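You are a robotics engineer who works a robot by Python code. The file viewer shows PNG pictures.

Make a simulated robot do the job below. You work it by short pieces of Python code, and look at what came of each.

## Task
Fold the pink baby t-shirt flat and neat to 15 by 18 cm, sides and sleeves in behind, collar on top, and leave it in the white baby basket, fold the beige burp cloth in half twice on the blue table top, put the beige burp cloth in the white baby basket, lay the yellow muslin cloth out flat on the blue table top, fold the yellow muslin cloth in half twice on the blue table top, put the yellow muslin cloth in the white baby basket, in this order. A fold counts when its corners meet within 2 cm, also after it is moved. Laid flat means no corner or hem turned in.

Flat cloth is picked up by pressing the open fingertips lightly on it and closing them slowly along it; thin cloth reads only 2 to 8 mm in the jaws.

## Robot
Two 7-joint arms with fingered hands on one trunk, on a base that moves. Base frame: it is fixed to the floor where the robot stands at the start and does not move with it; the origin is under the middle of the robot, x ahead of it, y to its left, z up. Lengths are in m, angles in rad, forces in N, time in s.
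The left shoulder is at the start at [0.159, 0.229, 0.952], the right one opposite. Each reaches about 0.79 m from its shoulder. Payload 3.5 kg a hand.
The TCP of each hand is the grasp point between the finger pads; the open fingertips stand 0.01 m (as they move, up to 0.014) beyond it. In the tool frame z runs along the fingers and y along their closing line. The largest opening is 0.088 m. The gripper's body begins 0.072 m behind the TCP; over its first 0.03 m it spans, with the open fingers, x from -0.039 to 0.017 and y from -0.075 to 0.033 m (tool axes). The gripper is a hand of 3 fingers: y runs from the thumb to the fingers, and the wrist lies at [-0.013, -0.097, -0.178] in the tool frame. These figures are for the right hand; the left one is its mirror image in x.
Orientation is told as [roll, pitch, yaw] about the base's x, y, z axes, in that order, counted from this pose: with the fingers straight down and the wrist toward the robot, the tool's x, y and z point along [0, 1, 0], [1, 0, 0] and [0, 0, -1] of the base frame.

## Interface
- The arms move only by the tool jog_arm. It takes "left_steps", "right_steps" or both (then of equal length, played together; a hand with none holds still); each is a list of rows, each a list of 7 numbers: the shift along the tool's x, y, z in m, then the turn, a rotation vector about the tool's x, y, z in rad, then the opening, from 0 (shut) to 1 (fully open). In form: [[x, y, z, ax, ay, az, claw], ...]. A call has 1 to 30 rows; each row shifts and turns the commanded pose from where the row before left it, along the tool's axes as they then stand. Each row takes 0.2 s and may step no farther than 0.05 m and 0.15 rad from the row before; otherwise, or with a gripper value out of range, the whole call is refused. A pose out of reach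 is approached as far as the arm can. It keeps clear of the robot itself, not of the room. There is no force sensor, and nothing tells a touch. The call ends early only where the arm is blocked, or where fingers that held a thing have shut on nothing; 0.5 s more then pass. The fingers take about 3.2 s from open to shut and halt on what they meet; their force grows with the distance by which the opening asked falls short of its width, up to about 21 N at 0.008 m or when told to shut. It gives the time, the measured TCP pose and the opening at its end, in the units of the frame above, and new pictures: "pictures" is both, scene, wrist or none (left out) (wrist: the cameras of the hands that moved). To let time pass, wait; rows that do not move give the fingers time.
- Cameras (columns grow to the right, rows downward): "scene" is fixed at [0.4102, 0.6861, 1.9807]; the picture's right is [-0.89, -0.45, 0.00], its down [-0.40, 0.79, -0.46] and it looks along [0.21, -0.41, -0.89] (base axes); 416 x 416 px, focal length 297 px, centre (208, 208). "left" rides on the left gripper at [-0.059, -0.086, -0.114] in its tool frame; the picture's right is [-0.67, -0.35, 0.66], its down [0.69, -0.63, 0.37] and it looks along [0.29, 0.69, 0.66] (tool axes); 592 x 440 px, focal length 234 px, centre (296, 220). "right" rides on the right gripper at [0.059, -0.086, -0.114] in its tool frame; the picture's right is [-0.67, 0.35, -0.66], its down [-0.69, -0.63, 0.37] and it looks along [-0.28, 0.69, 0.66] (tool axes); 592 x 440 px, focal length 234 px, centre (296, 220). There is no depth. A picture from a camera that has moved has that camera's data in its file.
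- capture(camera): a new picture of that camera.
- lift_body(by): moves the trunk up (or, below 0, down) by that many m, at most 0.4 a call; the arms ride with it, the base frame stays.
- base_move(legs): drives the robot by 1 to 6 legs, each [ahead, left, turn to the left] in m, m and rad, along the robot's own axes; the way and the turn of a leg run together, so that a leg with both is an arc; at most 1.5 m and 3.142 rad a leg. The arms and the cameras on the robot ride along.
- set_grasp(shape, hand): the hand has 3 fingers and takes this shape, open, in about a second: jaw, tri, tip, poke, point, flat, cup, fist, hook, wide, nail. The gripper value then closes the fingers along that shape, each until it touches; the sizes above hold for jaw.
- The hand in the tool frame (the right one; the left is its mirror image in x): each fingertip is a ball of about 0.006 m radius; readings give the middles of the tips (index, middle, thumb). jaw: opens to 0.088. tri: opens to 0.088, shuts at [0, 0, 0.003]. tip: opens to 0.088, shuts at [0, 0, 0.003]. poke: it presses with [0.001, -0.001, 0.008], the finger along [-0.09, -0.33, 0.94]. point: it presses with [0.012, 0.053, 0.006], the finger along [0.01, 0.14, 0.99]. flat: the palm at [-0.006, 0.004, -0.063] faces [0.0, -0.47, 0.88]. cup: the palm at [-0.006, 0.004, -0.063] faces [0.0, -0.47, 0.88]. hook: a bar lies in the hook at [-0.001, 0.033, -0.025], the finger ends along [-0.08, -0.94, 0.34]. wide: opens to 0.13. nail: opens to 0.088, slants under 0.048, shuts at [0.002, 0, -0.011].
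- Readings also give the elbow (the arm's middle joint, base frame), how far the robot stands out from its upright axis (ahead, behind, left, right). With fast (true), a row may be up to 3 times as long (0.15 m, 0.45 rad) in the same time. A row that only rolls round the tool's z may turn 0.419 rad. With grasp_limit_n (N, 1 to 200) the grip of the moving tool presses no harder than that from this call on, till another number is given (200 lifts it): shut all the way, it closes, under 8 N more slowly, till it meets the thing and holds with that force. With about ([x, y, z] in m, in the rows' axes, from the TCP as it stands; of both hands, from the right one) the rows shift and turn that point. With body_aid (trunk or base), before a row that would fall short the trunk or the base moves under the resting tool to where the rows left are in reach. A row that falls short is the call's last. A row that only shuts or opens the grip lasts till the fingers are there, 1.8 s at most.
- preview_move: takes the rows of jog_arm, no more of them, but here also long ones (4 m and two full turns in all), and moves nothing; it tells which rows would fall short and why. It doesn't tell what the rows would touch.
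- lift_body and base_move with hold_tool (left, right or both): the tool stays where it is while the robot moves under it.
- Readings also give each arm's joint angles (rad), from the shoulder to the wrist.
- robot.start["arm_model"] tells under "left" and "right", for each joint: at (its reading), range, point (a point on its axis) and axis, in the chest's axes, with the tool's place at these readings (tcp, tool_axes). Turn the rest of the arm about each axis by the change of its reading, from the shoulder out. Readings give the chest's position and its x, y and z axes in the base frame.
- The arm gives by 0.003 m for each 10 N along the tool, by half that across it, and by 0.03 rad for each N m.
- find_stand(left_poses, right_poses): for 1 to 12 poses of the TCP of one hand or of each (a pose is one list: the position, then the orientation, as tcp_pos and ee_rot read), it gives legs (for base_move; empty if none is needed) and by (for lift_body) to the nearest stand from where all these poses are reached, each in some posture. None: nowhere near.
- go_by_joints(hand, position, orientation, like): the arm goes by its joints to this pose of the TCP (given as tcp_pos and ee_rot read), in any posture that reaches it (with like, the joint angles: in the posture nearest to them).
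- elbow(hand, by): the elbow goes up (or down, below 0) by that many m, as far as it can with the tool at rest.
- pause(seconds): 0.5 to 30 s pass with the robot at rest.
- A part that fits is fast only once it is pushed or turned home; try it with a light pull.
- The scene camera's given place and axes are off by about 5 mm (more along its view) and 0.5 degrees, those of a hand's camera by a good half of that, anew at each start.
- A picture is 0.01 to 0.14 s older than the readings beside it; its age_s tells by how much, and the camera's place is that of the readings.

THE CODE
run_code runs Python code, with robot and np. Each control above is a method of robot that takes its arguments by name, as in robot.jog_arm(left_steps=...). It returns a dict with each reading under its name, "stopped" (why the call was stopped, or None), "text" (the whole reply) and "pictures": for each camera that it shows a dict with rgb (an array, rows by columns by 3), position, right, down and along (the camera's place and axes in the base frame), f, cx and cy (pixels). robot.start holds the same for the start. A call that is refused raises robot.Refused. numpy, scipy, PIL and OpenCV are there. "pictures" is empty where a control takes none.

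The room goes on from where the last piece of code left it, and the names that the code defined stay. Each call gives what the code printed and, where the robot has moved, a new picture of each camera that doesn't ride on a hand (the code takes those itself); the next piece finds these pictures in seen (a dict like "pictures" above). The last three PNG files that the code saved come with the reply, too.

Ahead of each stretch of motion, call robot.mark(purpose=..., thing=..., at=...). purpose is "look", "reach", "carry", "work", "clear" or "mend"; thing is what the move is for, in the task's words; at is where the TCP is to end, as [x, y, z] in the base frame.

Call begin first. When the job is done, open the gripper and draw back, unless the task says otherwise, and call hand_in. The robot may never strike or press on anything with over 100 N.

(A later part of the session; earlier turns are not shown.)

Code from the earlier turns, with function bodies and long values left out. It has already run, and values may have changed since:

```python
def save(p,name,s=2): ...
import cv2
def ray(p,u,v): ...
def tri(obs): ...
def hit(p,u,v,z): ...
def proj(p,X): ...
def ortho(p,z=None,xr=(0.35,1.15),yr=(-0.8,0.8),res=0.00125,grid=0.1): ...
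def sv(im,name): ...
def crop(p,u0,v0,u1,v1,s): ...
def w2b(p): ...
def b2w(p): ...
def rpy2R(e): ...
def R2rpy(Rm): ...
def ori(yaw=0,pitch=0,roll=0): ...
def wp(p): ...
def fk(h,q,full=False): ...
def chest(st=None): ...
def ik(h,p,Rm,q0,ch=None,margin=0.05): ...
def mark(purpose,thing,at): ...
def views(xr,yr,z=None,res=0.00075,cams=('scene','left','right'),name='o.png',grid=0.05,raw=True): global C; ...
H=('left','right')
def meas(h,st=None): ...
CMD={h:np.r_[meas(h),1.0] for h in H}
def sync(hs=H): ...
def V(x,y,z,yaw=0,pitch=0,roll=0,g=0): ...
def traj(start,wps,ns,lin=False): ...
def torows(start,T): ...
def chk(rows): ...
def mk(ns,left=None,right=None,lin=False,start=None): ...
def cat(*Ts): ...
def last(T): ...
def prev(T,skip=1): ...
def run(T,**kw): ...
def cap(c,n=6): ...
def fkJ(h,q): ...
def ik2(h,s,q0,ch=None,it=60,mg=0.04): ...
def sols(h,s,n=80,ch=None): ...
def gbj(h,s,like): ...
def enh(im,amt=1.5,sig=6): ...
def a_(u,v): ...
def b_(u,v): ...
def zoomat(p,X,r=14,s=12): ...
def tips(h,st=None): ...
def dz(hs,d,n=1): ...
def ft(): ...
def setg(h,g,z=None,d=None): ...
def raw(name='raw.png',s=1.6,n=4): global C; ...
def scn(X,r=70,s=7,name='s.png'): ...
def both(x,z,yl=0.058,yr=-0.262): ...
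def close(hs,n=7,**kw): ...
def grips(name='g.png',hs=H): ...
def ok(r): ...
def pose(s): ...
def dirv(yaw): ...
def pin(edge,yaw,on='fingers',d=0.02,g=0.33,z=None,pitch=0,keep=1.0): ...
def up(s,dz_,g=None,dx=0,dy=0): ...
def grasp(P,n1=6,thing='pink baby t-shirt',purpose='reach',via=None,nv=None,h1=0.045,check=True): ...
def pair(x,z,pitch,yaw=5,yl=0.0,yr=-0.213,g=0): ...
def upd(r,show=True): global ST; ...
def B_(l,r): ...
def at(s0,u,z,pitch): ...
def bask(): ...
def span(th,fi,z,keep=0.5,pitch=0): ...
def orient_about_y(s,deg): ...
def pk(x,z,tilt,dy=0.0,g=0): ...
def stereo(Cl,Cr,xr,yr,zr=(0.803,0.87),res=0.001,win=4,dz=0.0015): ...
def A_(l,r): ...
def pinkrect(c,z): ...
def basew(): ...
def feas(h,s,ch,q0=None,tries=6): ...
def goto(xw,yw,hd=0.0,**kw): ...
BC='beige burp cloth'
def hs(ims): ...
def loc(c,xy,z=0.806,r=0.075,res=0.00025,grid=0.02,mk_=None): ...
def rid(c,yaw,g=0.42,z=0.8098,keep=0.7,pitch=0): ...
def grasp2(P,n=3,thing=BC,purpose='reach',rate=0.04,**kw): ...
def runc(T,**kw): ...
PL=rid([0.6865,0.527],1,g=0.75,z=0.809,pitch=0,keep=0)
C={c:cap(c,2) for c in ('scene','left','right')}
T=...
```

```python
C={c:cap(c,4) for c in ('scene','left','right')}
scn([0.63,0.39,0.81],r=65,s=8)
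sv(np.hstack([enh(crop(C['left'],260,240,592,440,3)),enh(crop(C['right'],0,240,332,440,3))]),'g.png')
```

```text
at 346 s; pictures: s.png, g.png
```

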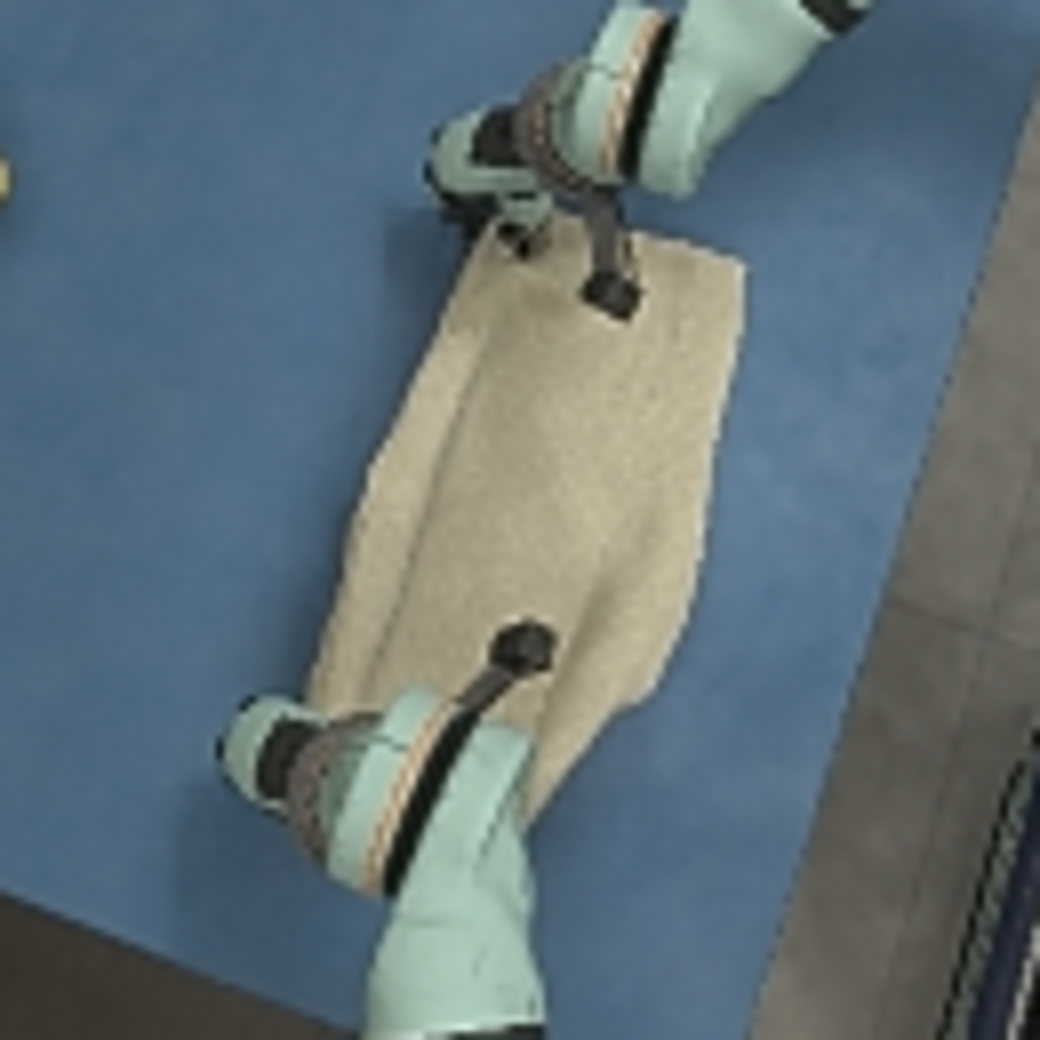

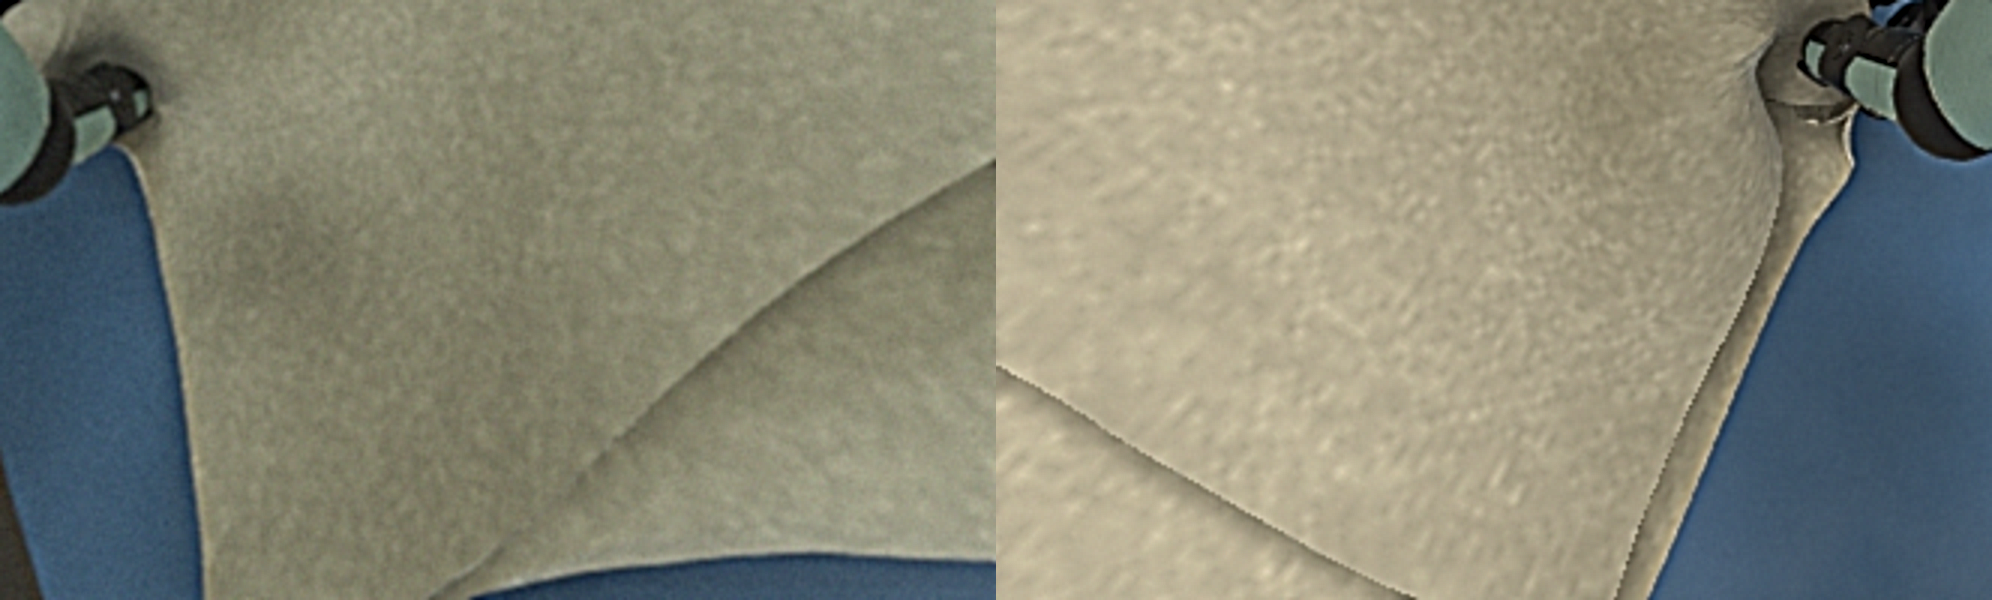

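```python
T=mk([7,3,5],left=[V(0.692,0.528,0.828,0,6,0,0.42),V(0.71,0.528,0.86,0,2,0,0.5),V(0.68,0.535,0.97,-20,0,0,0.5)],
 right=[V(0.710,0.243,0.828,0,6,0,0.42),V(0.725,0.243,0.86,0,2,0,0.5),V(0.68,0.245,0.97,20,0,0,0.5)])
if ok(prev(T)):
    mark('clear',BC,[0.68,0.245,0.97]);r=runc(T);ft()
    raw(n=3)
    sv(hs([ortho(C[c],z=0.81,xr=(0.46,0.8),yr=(0.18,0.62),res=0.0007,grid=0.05) for c in ('scene','left','right')]),'o.png')
```

```text
left n 15 max step (np.float64(0.031), np.float64(0.104))
right n 15 max step (np.float64(0.032), np.float64(0.104))
every row is in reach
left fingertips at the last pose, as now bent (base frame): [[0.616, 0.608, 0.967], [0.621, 0.622, 0.967], [0.612, 0.617, 0.97]]
right fingertips at the last pose, as now bent (base frame): [[0.65, 0.339, 0.966], [0.648, 0.319, 0.97], [0.642, 0.332, 0.969]]
t=349.0 stopped: None
  left [0.6816 0.5353 0.9704] [ -0.2  -0.1 -20.2] w 0.0414 elb [0.428 0.803 1.067] q [1.587, 1.072, -0.881, 1.751, 1.719, -1.614, 1.159]
  right [0.6799 0.2456 0.9697] [-0.2 -0.3 20.2] w 0.042 elb [ 0.396 -0.011  1.19 ] q [2.199, 1.182, -1.759, 1.763, 1.81, -1.021, 1.049]
   err left [ 1.6  0.3  0.4 -0.2 -0.1 -0.2]
   err right [-0.1  0.6 -0.3  0.2 -0.3 -0.2]
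   left [-0.0053  0.0284  0.0031  0.0086  0.0285  0.0036  0.0002 -0.0282  0.0032] tipz [0.9674 0.9668 0.9671]
   right [ 0.0053  0.0269  0.0035 -0.0092  0.0285  0.0028  0.0001 -0.0294  0.0032] tipz [0.9663 0.9671 0.9664]
at 349 s; pictures: scene, raw.png, o.png
```

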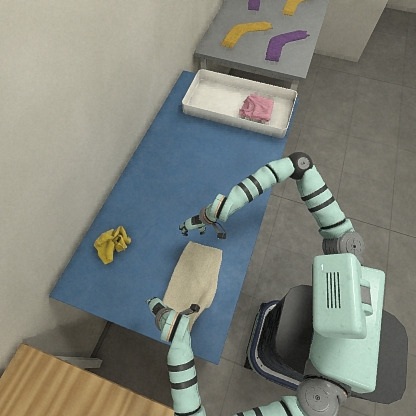

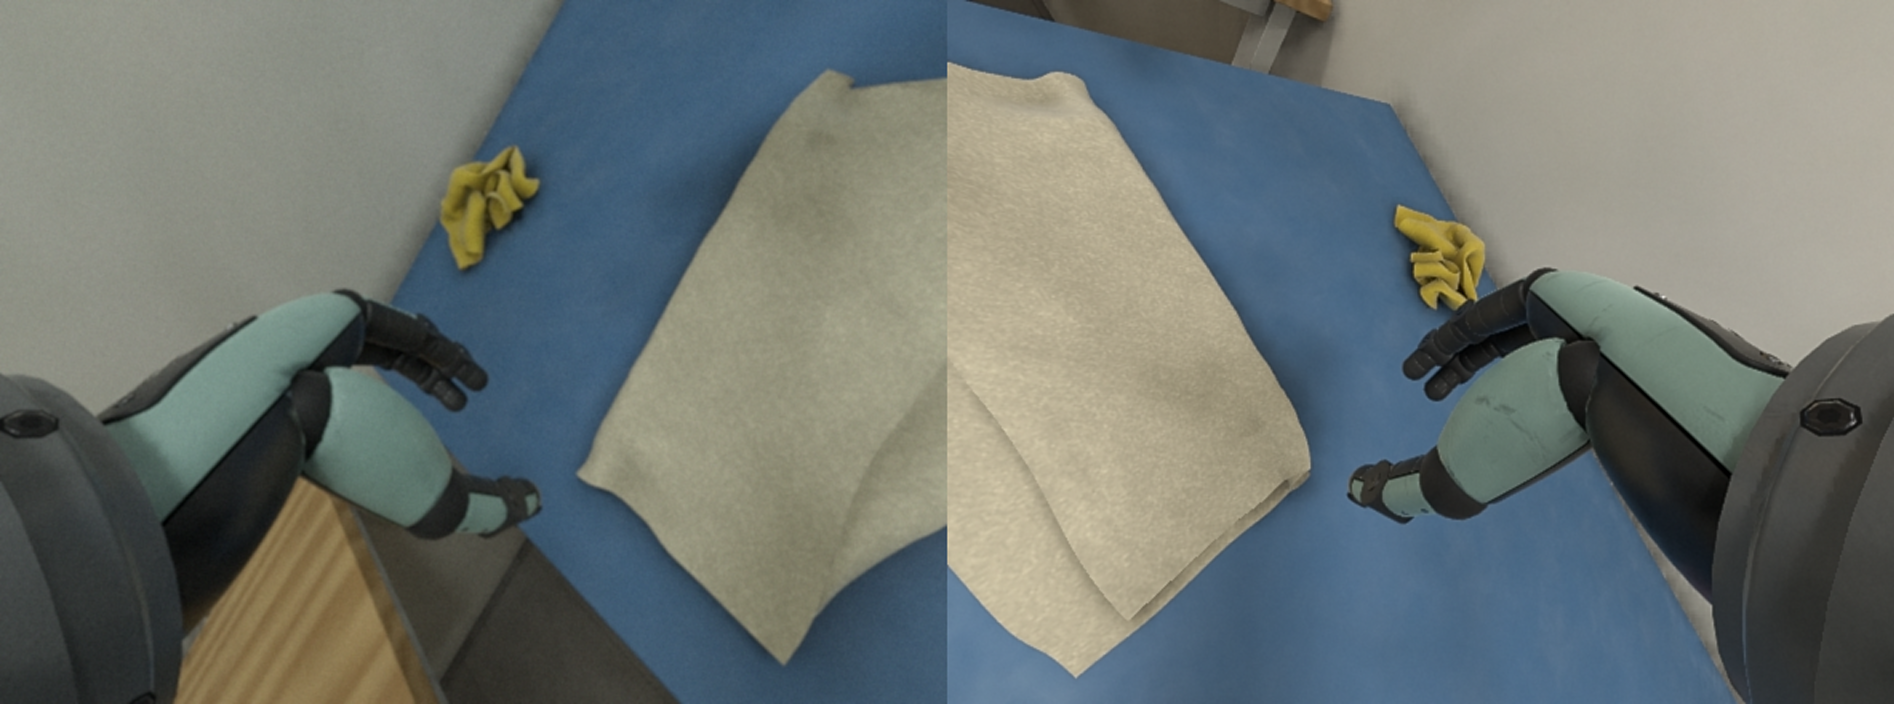

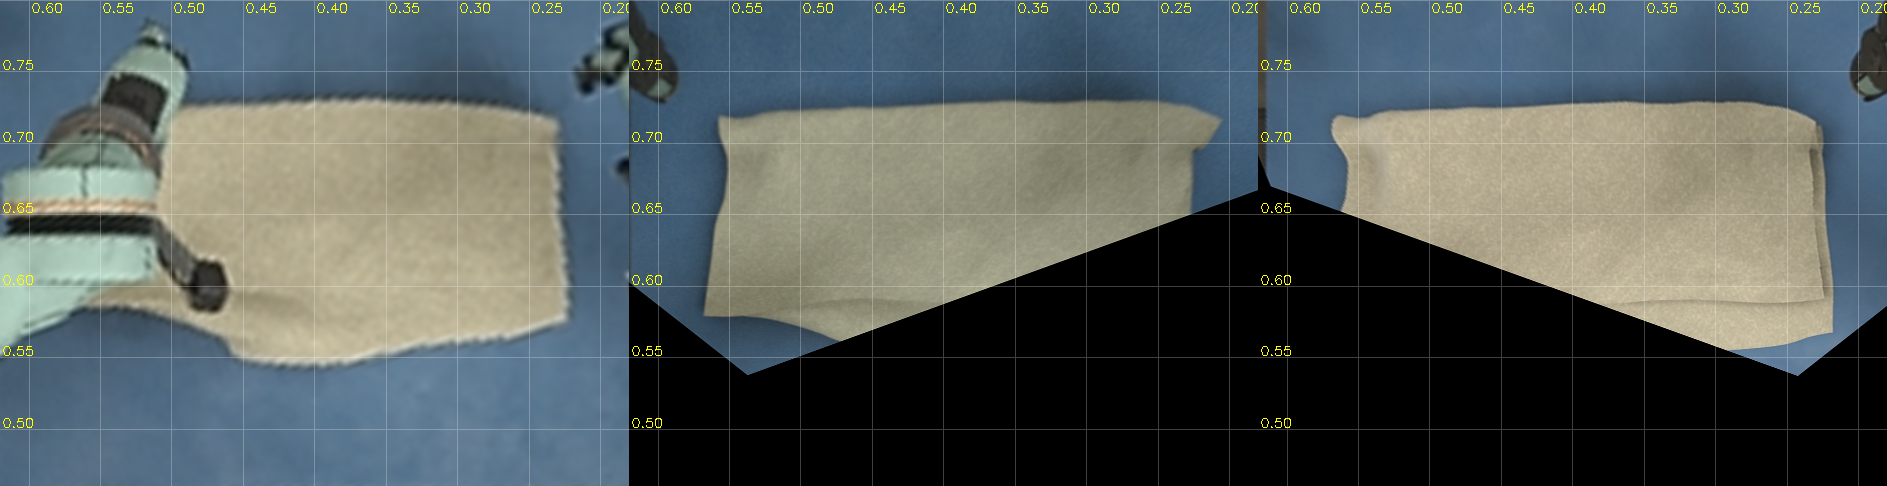

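```python
Z,Q=stereo(C['left'],C['right'],(0.58,0.75),(0.2,0.6),zr=(0.80,0.845),dz=0.0005,win=5)
im=cv2.applyColorMap(np.clip((Z-0.803)/0.035*255,0,255).astype(np.uint8),cv2.COLORMAP_JET)[...,::-1].copy();im[Q<0.4]=0
sv(cv2.resize(im,None,fx=3,fy=3,interpolation=0),'z.png')
for x in (0.71,0.69,0.67,0.65,0.63,0.61):
    print(x,[(round(Z[int((0.75-x)*1000),int((0.6-y)*1000)],4) if Q[int((0.75-x)*1000),int((0.6-y)*1000)]>0.4 else None) for y in (0.53,0.48,0.43,0.38,0.33,0.28,0.25)])
```

```text
0.71 [np.float64(0.819), np.float64(0.8235), np.float64(0.82), np.float64(0.8205), np.float64(0.8225), np.float64(0.825), np.float64(0.838)]
0.69 [np.float64(0.8195), np.float64(0.8445), np.float64(0.8445), np.float64(0.8115), np.float64(0.814), np.float64(0.8235), None]
0.67 [np.float64(0.8185), np.float64(0.808), np.float64(0.805), np.float64(0.805), np.float64(0.806), np.float64(0.812), np.float64(0.813)]
0.65 [None, np.float64(0.806), np.float64(0.8055), np.float64(0.8055), np.float64(0.8045), None, None]
0.63 [None, None, np.float64(0.805), np.float64(0.8055), None, None, None]
0.61 [None, None, np.float64(0.817), None, np.float64(0.8115), None, None]
at 349 s; pictures: z.png
```

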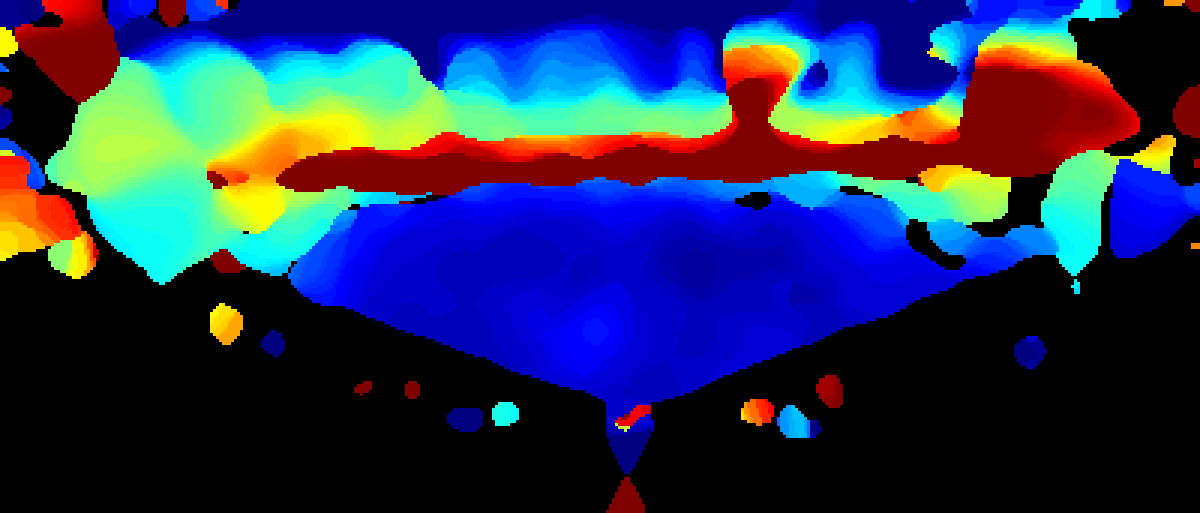

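```python
def two(th,fi,z=0.809,pitch=0):
    th=np.array(th);fi=np.array(fi);d=fi-th;Ln=np.linalg.norm(d);yaw=np.degrees(np.arctan2(d[1],d[0]))
    return V(*(th+fi)/2,z,yaw,pitch,0,max(0,(Ln/2-0.006)/0.044))
L0_=two((0.549,0.425),(0.607,0.425),pitch=-1);L1_=two((0.549,0.425),(0.575,0.425),pitch=-1)
R0_=two((0.5645,0.255),(0.612,0.255),pitch=-1);R1_=two((0.5645,0.255),(0.591,0.255),pitch=-1)
T=mk([7,3,2],left=[up(L0_,0.04),up(L0_,0.01),L0_],right=[up(R0_,0.04),up(R0_,0.01),R0_])
T2=mk([8,1],left=[L1_,L1_],right=[R1_,R1_],lin=True,start=last(T))
if ok(prev(cat(T,T2))):
    mark('mend',BC,R1_[:3]);run(T)
    a=[crop(cap(h,2),150,100,450,400,2) for h in H]
    runc(T2);ft()
    b=[crop(cap(h,2),150,100,450,400,2) for h in H]
    sv(np.vstack([np.hstack(a),np.hstack(b)]),'g.png')
```

```text
left n 21 max step (np.float64(0.039), np.float64(0.074))
right n 21 max step (np.float64(0.03), np.float64(0.074))
every row is in reach
left fingertips at the last pose, as now bent (base frame): [[0.535, 0.489, 0.806], [0.534, 0.503, 0.806], [0.479, 0.487, 0.805]]
right fingertips at the last pose, as now bent (base frame): [[0.569, 0.332, 0.805], [0.572, 0.319, 0.806], [0.514, 0.321, 0.804]]
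t=351.8 stopped: None
  left [0.5792 0.4243 0.8107] [ 0.  -0.8 -0.1] w 0.0451 elb [0.465 0.723 1.009] q [1.552, 0.747, -1.304, 2.049, 1.346, -1.908, 2.262]
  right [0.5882 0.255  0.8111] [ 0.  -1.2 -0.1] w 0.0355 elb [0.429 0.006 1.143] q [2.021, 1.058, -1.948, 2.178, 1.148, -1.258, 2.22]
   err left [ 1.2 -0.7  1.7 -0.1  0.2  0. ]
   err right [-0.   0.   2.1 -0.1 -0.2  0. ]
t=354.1 stopped: None
  left [0.5631 0.4243 0.8092] [ 0.  -0.9 -0.1] w 0.0126 elb [0.466 0.723 1.009] q [1.555, 0.749, -1.321, 2.107, 1.363, -1.955, 2.337]
  right [0.5791 0.2553 0.8105] [-0.  -1.6  0.1] w 0.0128 elb [0.428 0.005 1.142] q [2.019, 1.065, -1.948, 2.22, 1.134, -1.293, 2.264]
   err left [ 1.1 -0.7  0.2 -0.1  0.1  0. ]
   err right [ 1.4  0.3  1.5  0.1 -0.6 -0. ]
   left [-0.0045  0.0096  0.0018  0.0097  0.0122  0.002  -0.0013 -0.0034 -0.0018] tipz [0.8076 0.8074 0.8109]
   right [ 0.0052  0.0107  0.0035 -0.0085  0.012   0.0033  0.     -0.0123  0.0014] tipz [0.8073 0.8075 0.8088]
at 354 s; pictures: scene, g.png
```

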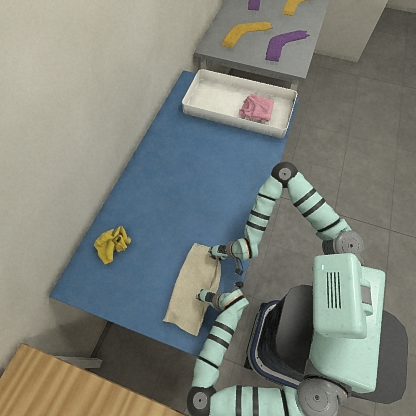

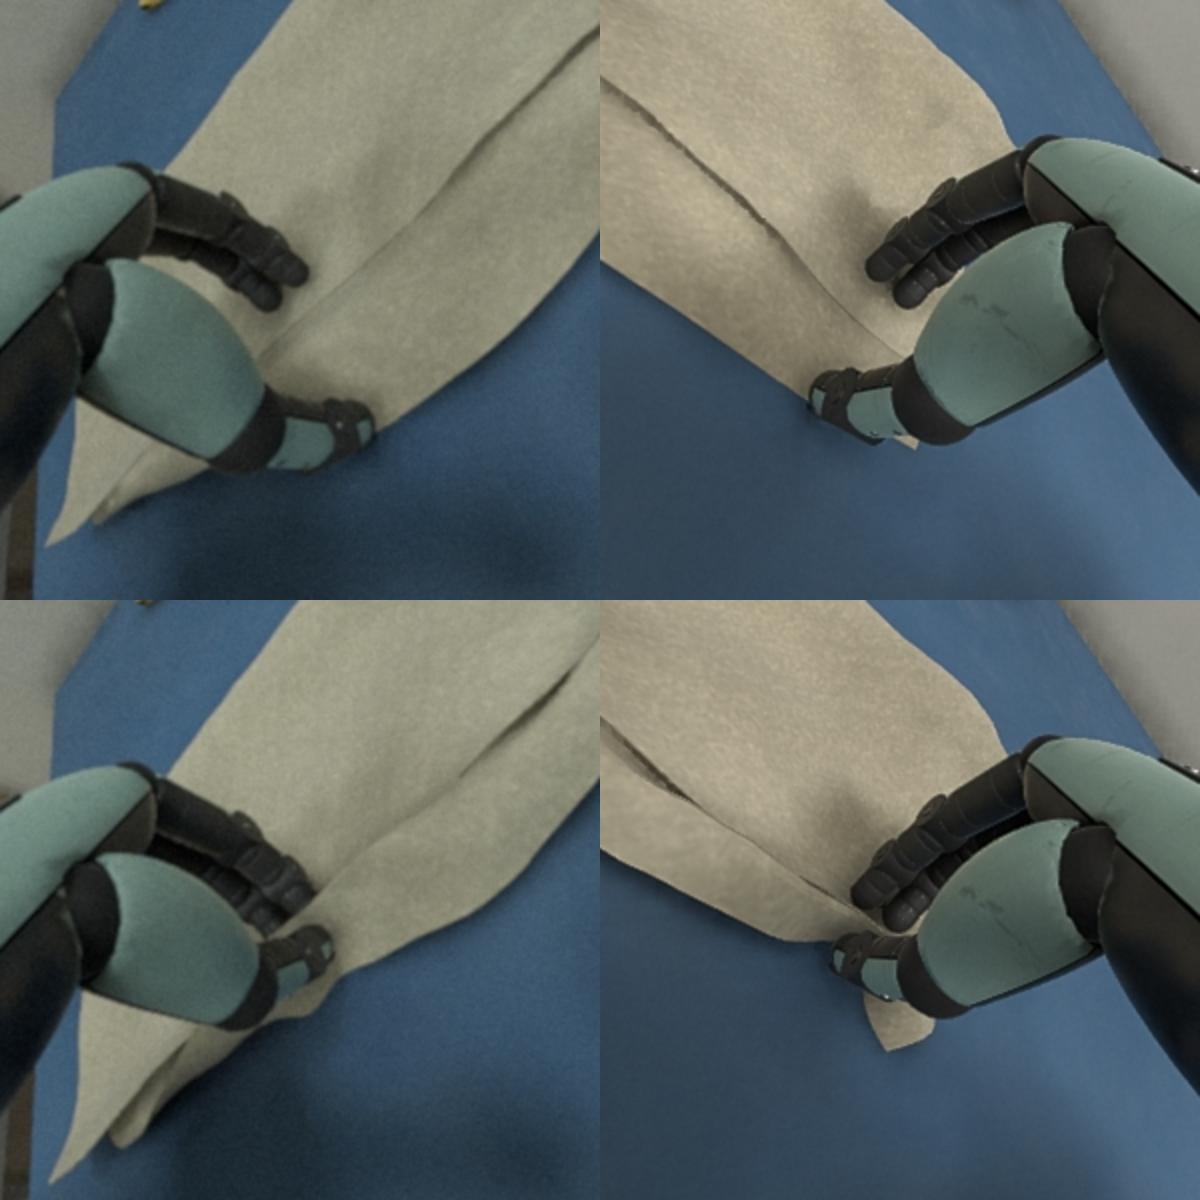

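```python
L2=V(0.558,0.425,0.809,0,-1,0,0);R2=V(0.5725,0.255,0.809,0,-1,0,0)
runc(mk([4,1],left=[L2,L2],right=[R2,R2],lin=True));ft()
a=[crop(cap(h,2),150,100,450,400,2) for h in H]
T=mk([3,3],left=[V(0.553,0.423,0.845,0,0,0,0),V(0.553,0.41,0.885,0,0,0,0)],right=[up(R2,0.01),up(R2,0.015)])
if ok(prev(T)):
    mark('mend',BC,[0.553,0.41,0.885]);runc(T);ft()
    raw(n=2);scn([0.6,0.42,0.82],r=65,s=7)
    sv(np.hstack(a),'g.png')
```

```text
t=355.6 stopped: None
  left [0.559  0.4241 0.8096] [ 0.  -0.9 -0.1] w 0.0069 elb [0.466 0.724 1.009] q [1.557, 0.75, -1.325, 2.122, 1.368, -1.965, 2.354]
  right [0.5732 0.2541 0.8098] [ 0.1 -1.4 -0.1] w 0.0048 elb [0.428 0.003 1.142] q [2.018, 1.07, -1.95, 2.241, 1.133, -1.306, 2.281]
   err left [ 1.  -0.9  0.6 -0.1  0.1  0. ]
   err right [ 0.7 -0.9  0.8 -0.1 -0.4  0.1]
   left [-0.0025  0.0097  0.0017  0.0095  0.0082  0.0028  0.     -0.0033  0.0011] tipz [0.8081 0.8069 0.8084]
   right [ 0.0081  0.0049  0.002  -0.0086  0.0061  0.002   0.0005 -0.0046  0.0013] tipz [0.8079 0.8079 0.8084]
left n 6 max step (np.float64(0.018), np.float64(0.008))
right n 6 max step (np.float64(0.004), np.float64(0.0))
every row is in reach
left fingertips at the last pose, as now bent (base frame): [[0.509, 0.475, 0.883], [0.507, 0.485, 0.883], [0.497, 0.475, 0.884]]
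right fingertips at the last pose, as now bent (base frame): [[0.541, 0.332, 0.821], [0.544, 0.315, 0.821], [0.532, 0.324, 0.822]]
t=357.5 stopped: None
  left [0.5545 0.4093 0.8849] [ 0.2  0.4 -0.1] w 0.0067 elb [0.475 0.709 1.065] q [1.744, 0.756, -1.246, 2.121, 1.665, -2.061, 2.4]
  right [0.5725 0.2548 0.8231] [-0.  -1.2  0.1] w 0.004 elb [0.422 0.001 1.151] q [2.053, 1.087, -1.939, 2.255, 1.182, -1.311, 2.258]
   err left [ 1.5 -0.7 -0.1 -0.1  0.4  0.2]
   err right [-0.  -0.2 -0.9  0.1 -0.2 -0. ]
   left [-0.0008  0.0084  0.0014  0.0095  0.0082  0.0028  0.0014 -0.0028  0.0014] tipz [0.8834 0.8821 0.8835]
   right [ 0.0081  0.0049  0.002  -0.0086  0.0061  0.002   0.0005 -0.0046  0.0013] tipz [0.8212 0.8212 0.8217]
at 358 s; pictures: scene, raw.png, s.png, g.png
```

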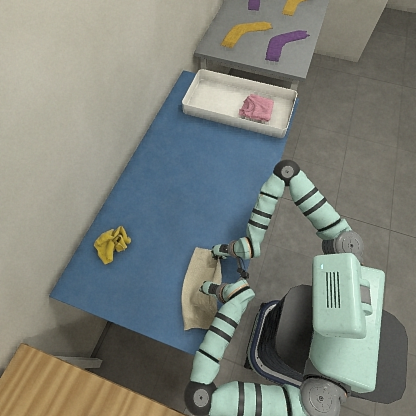

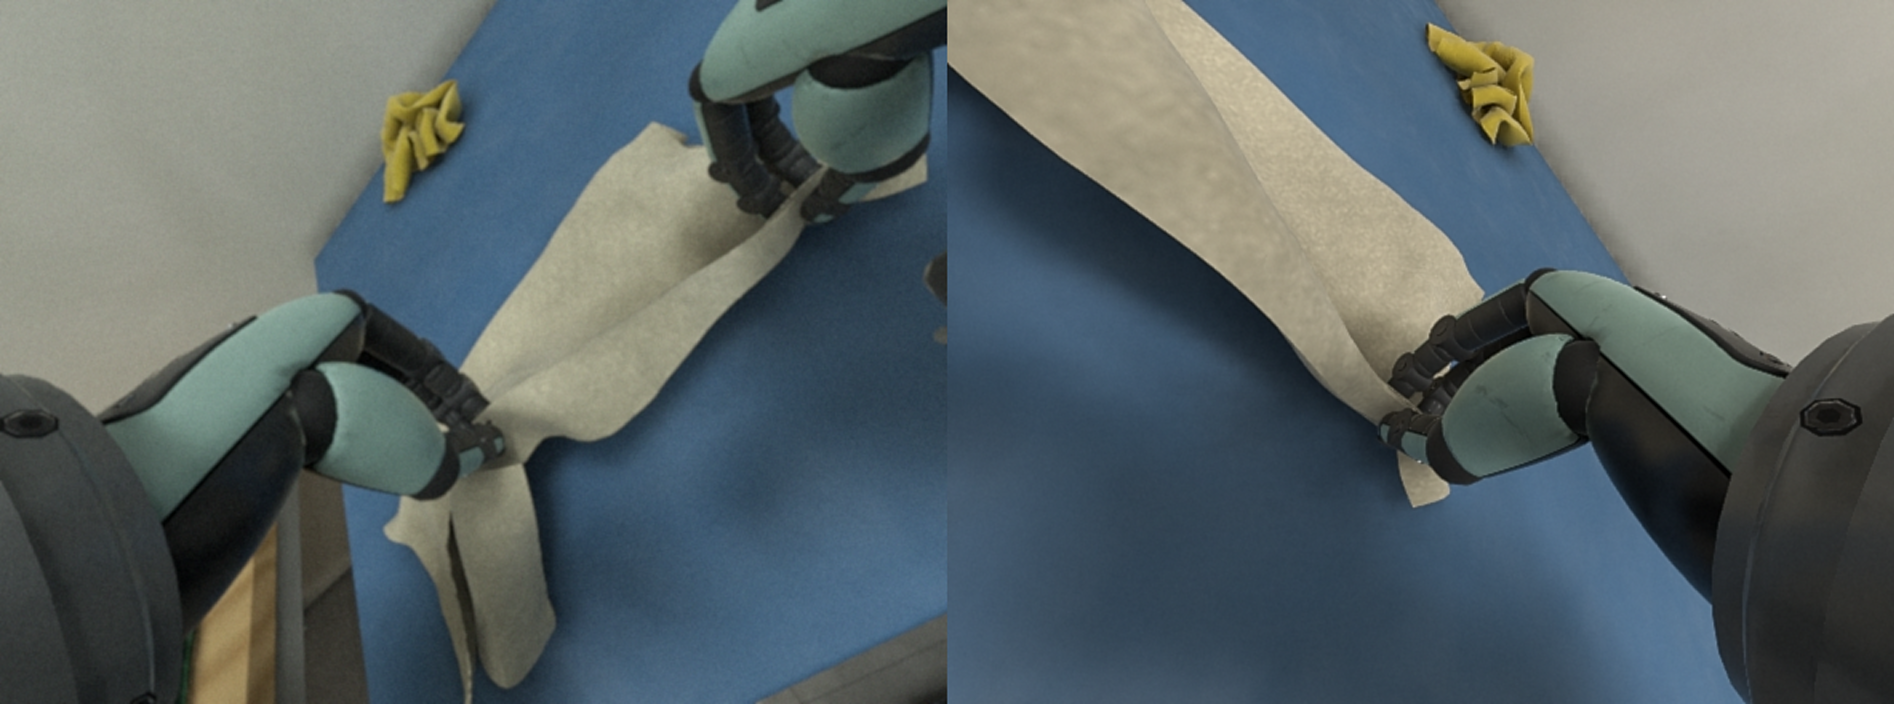

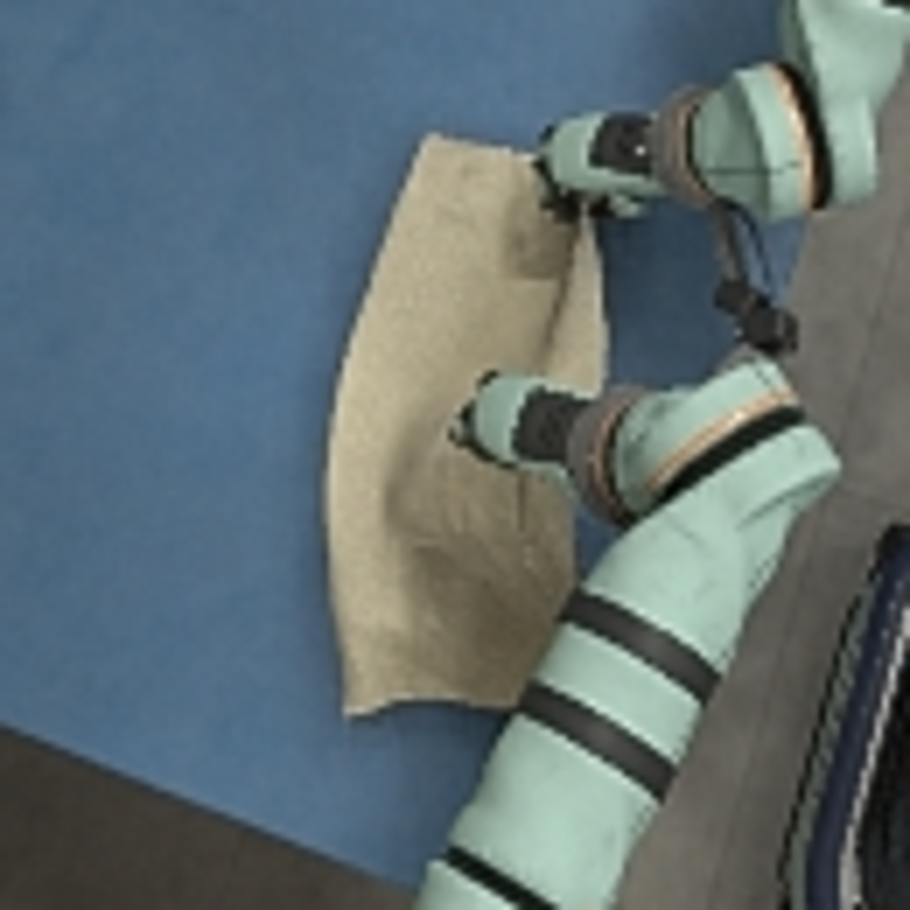

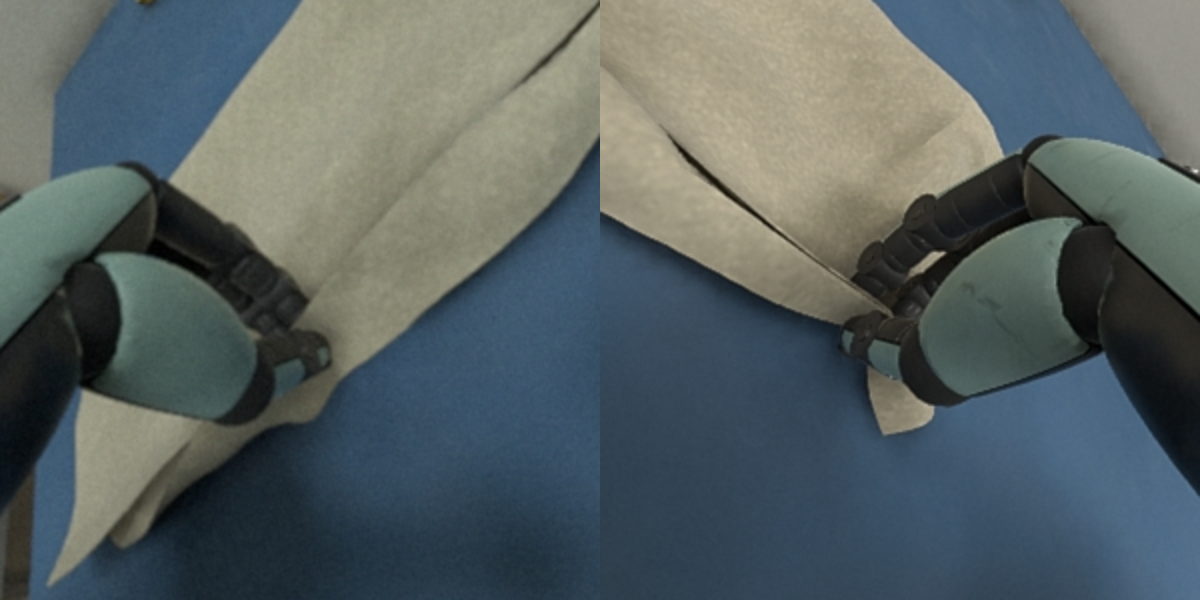

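```python
T=mk([8],left=[V(0.565,0.435,1.02,-8,0,0,0)],right=[V(0.572,0.268,1.0,8,0,0,0)])
if ok(prev(T)):
    mark('mend',BC,[0.572,0.268,1.0]);runc(T);ft()
    raw(n=2);scn([0.6,0.42,0.9],r=75,s=6)
```

```text
left n 8 max step (np.float64(0.025), np.float64(0.026))
right n 8 max step (np.float64(0.032), np.float64(0.026))
every row is in reach
left fingertips at the last pose, as now bent (base frame): [[0.518, 0.5, 1.018], [0.517, 0.51, 1.018], [0.506, 0.502, 1.019]]
right fingertips at the last pose, as now bent (base frame): [[0.538, 0.346, 0.997], [0.543, 0.329, 0.997], [0.53, 0.336, 0.998]]
t=360.1 stopped: None
  left [0.5666 0.4342 1.0195] [-0.1  0.1 -8. ] w 0.0067 elb [0.452 0.74  1.135] q [1.918, 0.923, -1.026, 2.042, 1.97, -2.051, 2.065]
  right [0.5718 0.2682 0.9985] [ 0.  -0.3  8. ] w 0.004 elb [ 0.359 -0.016  1.235] q [2.445, 1.253, -1.81, 2.175, 1.799, -1.292, 1.71]
   err left [ 1.6 -0.8 -0.5  0.   0.1 -0.1]
   err right [-0.2  0.2 -1.5 -0.  -0.3  0. ]
   left [-0.0008  0.0084  0.0014  0.0095  0.0082  0.0028  0.0014 -0.0028  0.0014] tipz [1.0181 1.0167 1.0181]
   right [ 0.0081  0.0049  0.002  -0.0086  0.0061  0.002   0.0005 -0.0046  0.0013] tipz [0.9965 0.9965 0.9972]
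at 362 s; pictures: scene, raw.png, s.png
```

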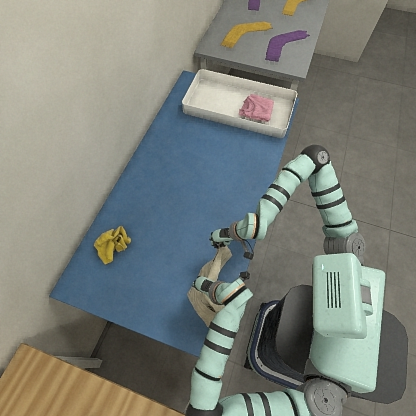

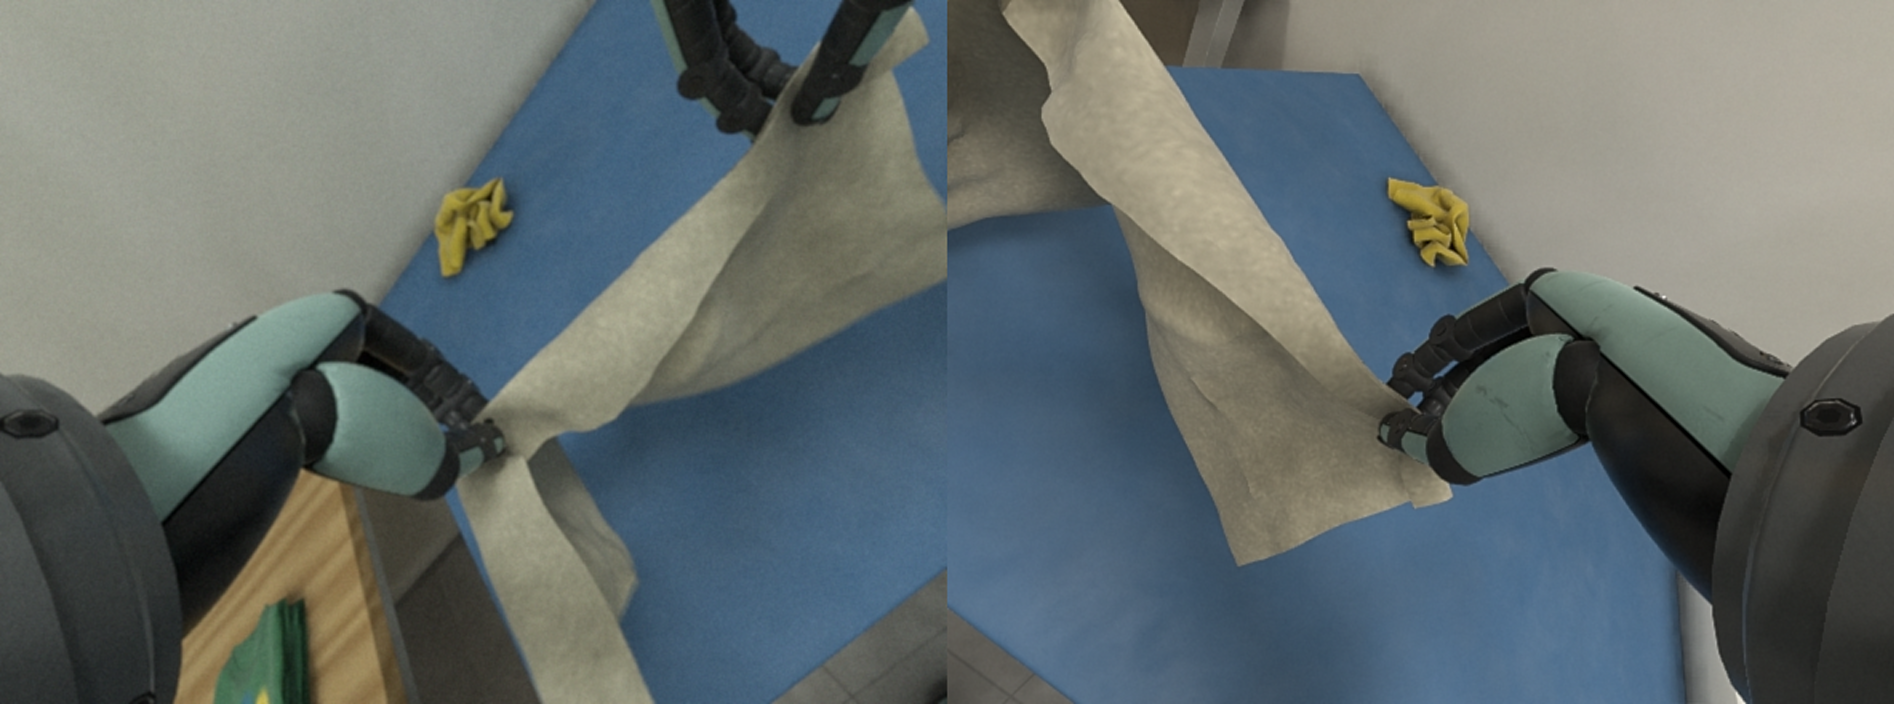

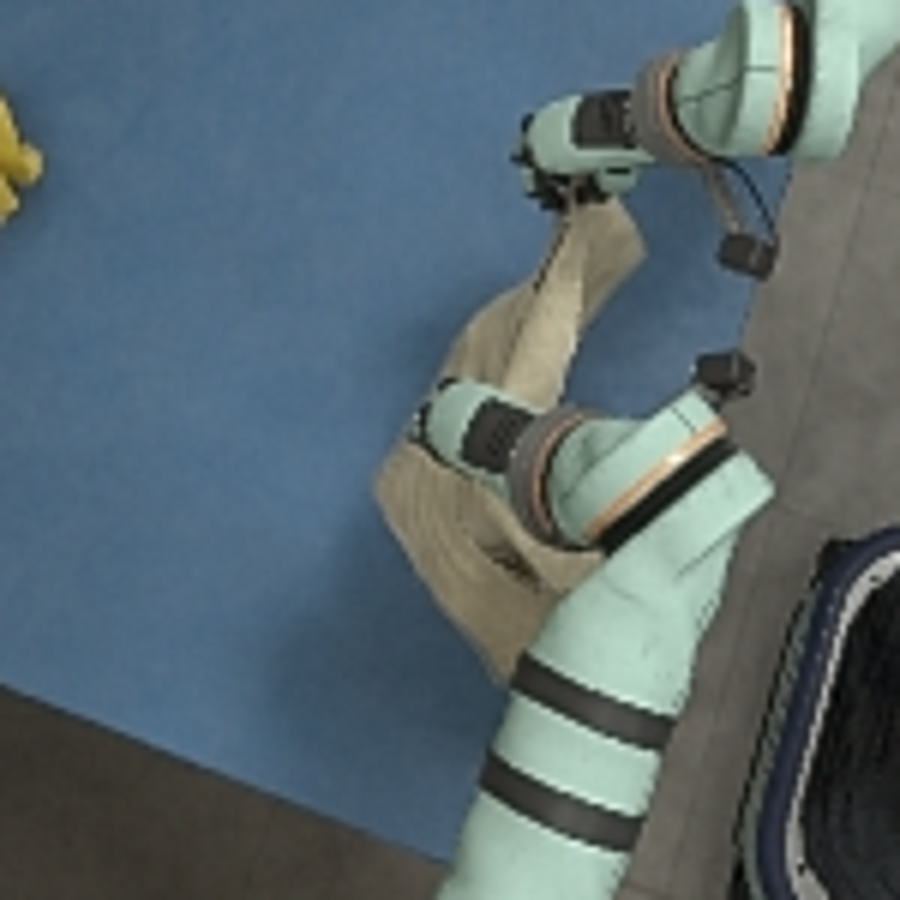

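```python
T=mk([4,3,3,3],left=[V(0.572,0.445,0.945,-6,0,0,0),V(0.625,0.445,0.895,-3,0,0,0),V(0.69,0.445,0.85,0,0,0,0),V(0.745,0.445,0.826,0,0,0,0)],
 right=[V(0.572,0.278,0.938,6,0,0,0),V(0.62,0.278,0.89,3,0,0,0),V(0.68,0.278,0.848,0,0,0,0),V(0.73,0.278,0.826,0,0,0,0)])
if ok(prev(T)):
    mark('mend',BC,[0.73,0.278,0.826]);r=runc(T);ft()
    raw(n=2)
    sv(hs([ortho(C[c],z=0.807,xr=(0.5,0.85),yr=(0.2,0.64),res=0.0007,grid=0.05) for c in ('scene','left','right')]),'o.png')
```

```text
left n 13 max step (np.float64(0.028), np.float64(0.021))
right n 13 max step (np.float64(0.026), np.float64(0.021))
every row is in reach
left fingertips at the last pose, as now bent (base frame): [[0.695, 0.533, 0.824], [0.693, 0.543, 0.824], [0.683, 0.534, 0.825]]
right fingertips at the last pose, as now bent (base frame): [[0.695, 0.374, 0.823], [0.698, 0.358, 0.823], [0.686, 0.366, 0.824]]
t=365.3 stopped: None
  left [0.7462 0.4447 0.8251] [ 0.2  0.  -0.2] w 0.0067 elb [0.474 0.688 0.995] q [1.536, 0.613, -1.082, 1.36, 1.244, -1.559, 1.545]
  right [0.7302 0.2785 0.8252] [ 0.2 -0.1  0.1] w 0.004 elb [0.461 0.063 1.124] q [1.988, 0.838, -1.864, 1.538, 1.415, -1.007, 1.672]
   err left [ 1.2 -0.3 -0.9 -0.2  0.   0.2]
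   err right [ 0.2  0.5 -0.8  0.1 -0.1  0.2]
   left [-0.0008  0.0084  0.0014  0.0095  0.0082  0.0028  0.0014 -0.0028  0.0014] tipz [0.8237 0.8223 0.8237]
   right [ 0.0081  0.0049  0.002  -0.0086  0.0061  0.002   0.0005 -0.0046  0.0013] tipz [0.8232 0.8232 0.8239]
at 365 s; pictures: scene, raw.png, o.png
```

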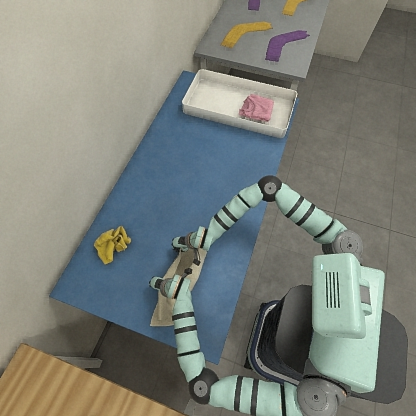

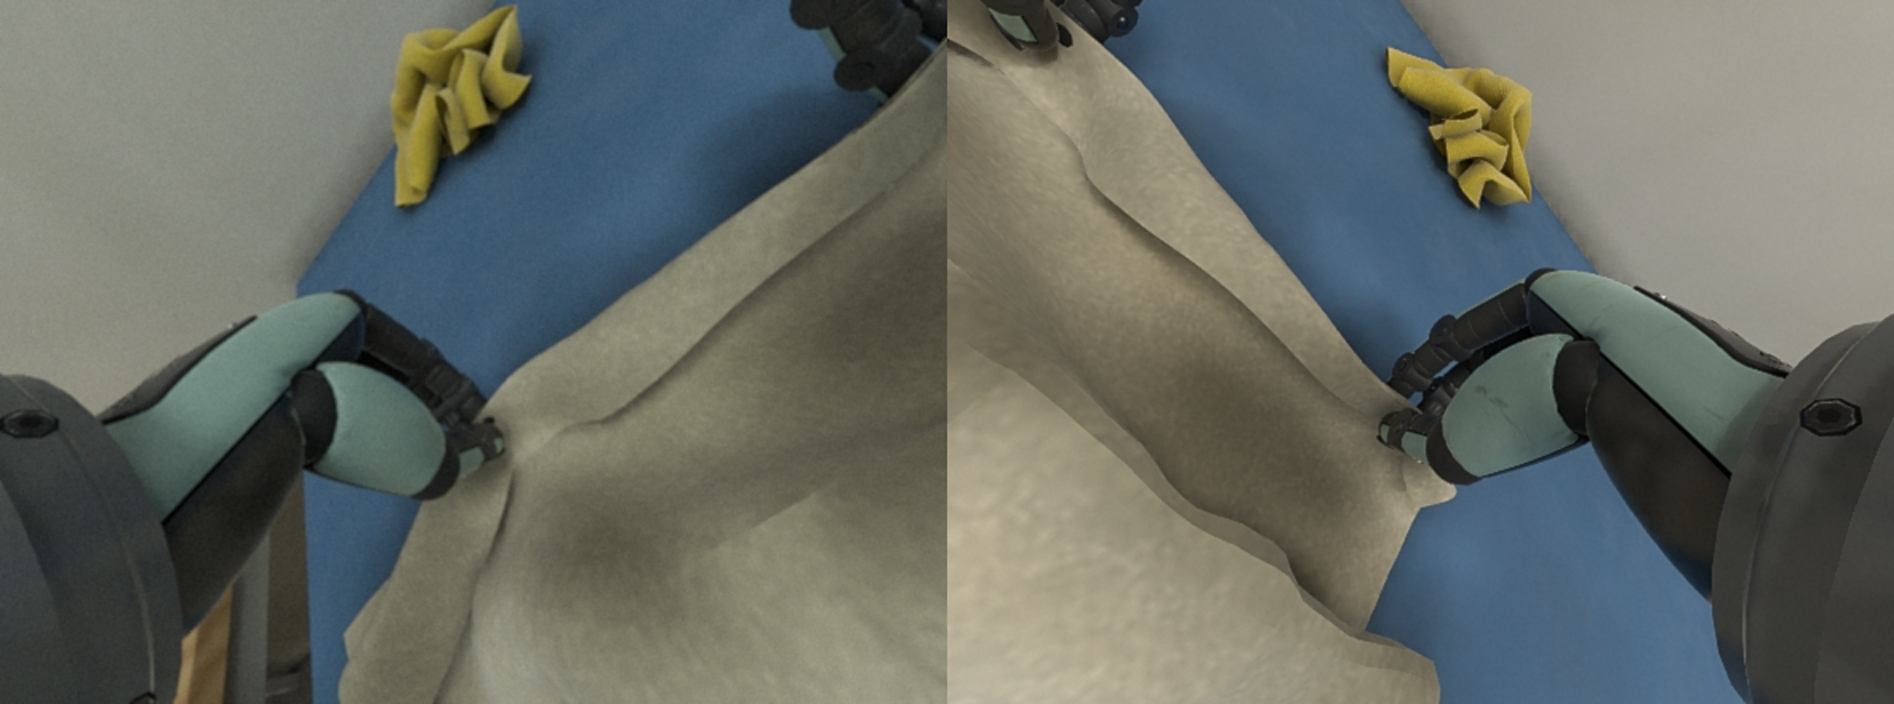

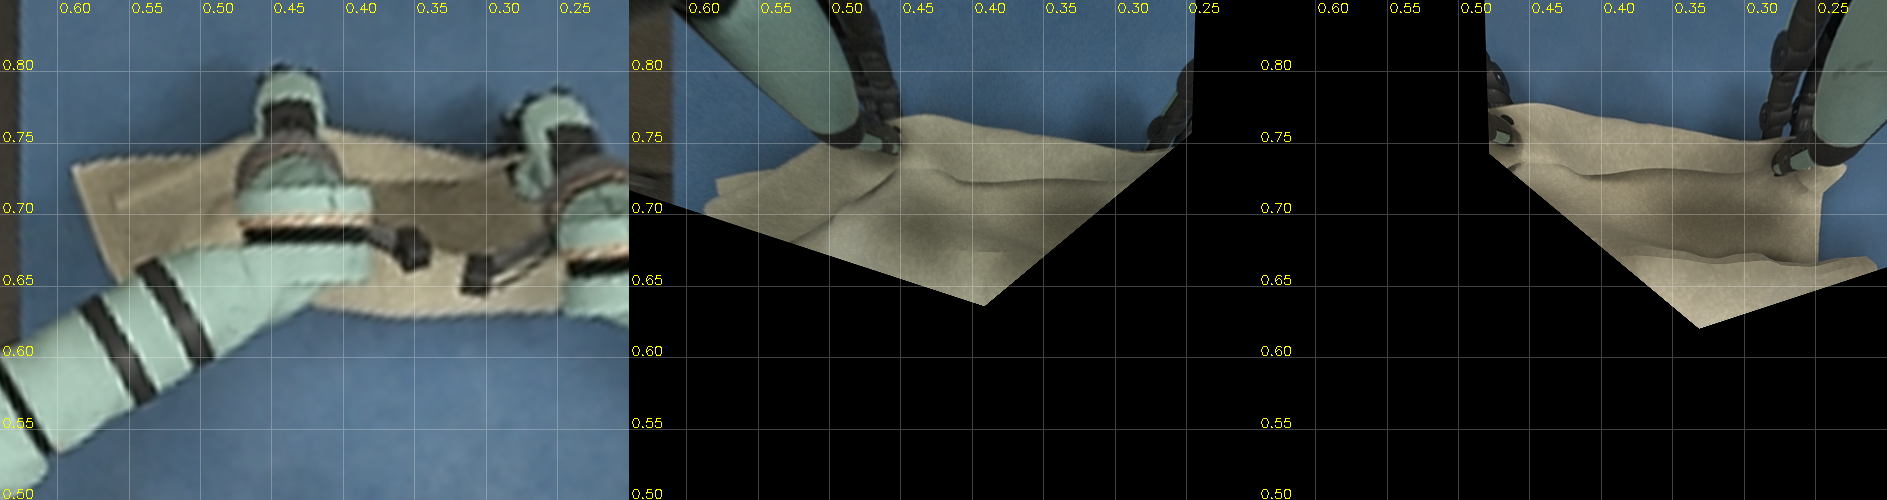

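```python
T=mk([5,3,6],left=[V(0.757,0.445,0.826,0,0,0,0.3),V(0.76,0.448,0.875,0,0,0,0.36),V(0.715,0.555,0.90,0,0,0,0.4)])
if ok(prev(T)):
    mark('mend',BC,[0.715,0.555,0.90]);r=runc(T);ft()
    raw(n=3)
    sv(hs([ortho(C[c],z=0.807,xr=(0.55,0.85),yr=(0.2,0.64),res=0.0007,grid=0.05) for c in ('scene','left','right')]),'o.png')
```

```text
left n 14 max step (np.float64(0.028), np.float64(0.0))
every row is in reach
left fingertips at the last pose, as now bent (base frame): [[0.652, 0.638, 0.898], [0.65, 0.648, 0.898], [0.64, 0.639, 0.899]]
t=368.7 stopped: None
  left [0.7168 0.5549 0.8994] [ 0.2  0.  -0.2] w 0.0344 elb [0.437 0.788 1.03 ] q [1.494, 0.977, -0.942, 1.672, 1.464, -1.669, 1.494]
  right [0.7303 0.2786 0.8249] [ 0.2 -0.2  0.1] w 0.004 elb [0.461 0.063 1.124] q [1.986, 0.838, -1.864, 1.538, 1.414, -1.005, 1.674]
   err left [ 1.8 -0.1 -0.6 -0.2  0.   0.2]
   left [-0.0047  0.0226  0.0035  0.0087  0.0233  0.0031  0.0006 -0.0245  0.0018] tipz [0.8959 0.8963 0.8976]
   right [ 0.0081  0.0049  0.002  -0.0086  0.0061  0.002   0.0005 -0.0046  0.0013] tipz [0.8229 0.8229 0.8236]
at 369 s; pictures: scene, raw.png, o.png
```

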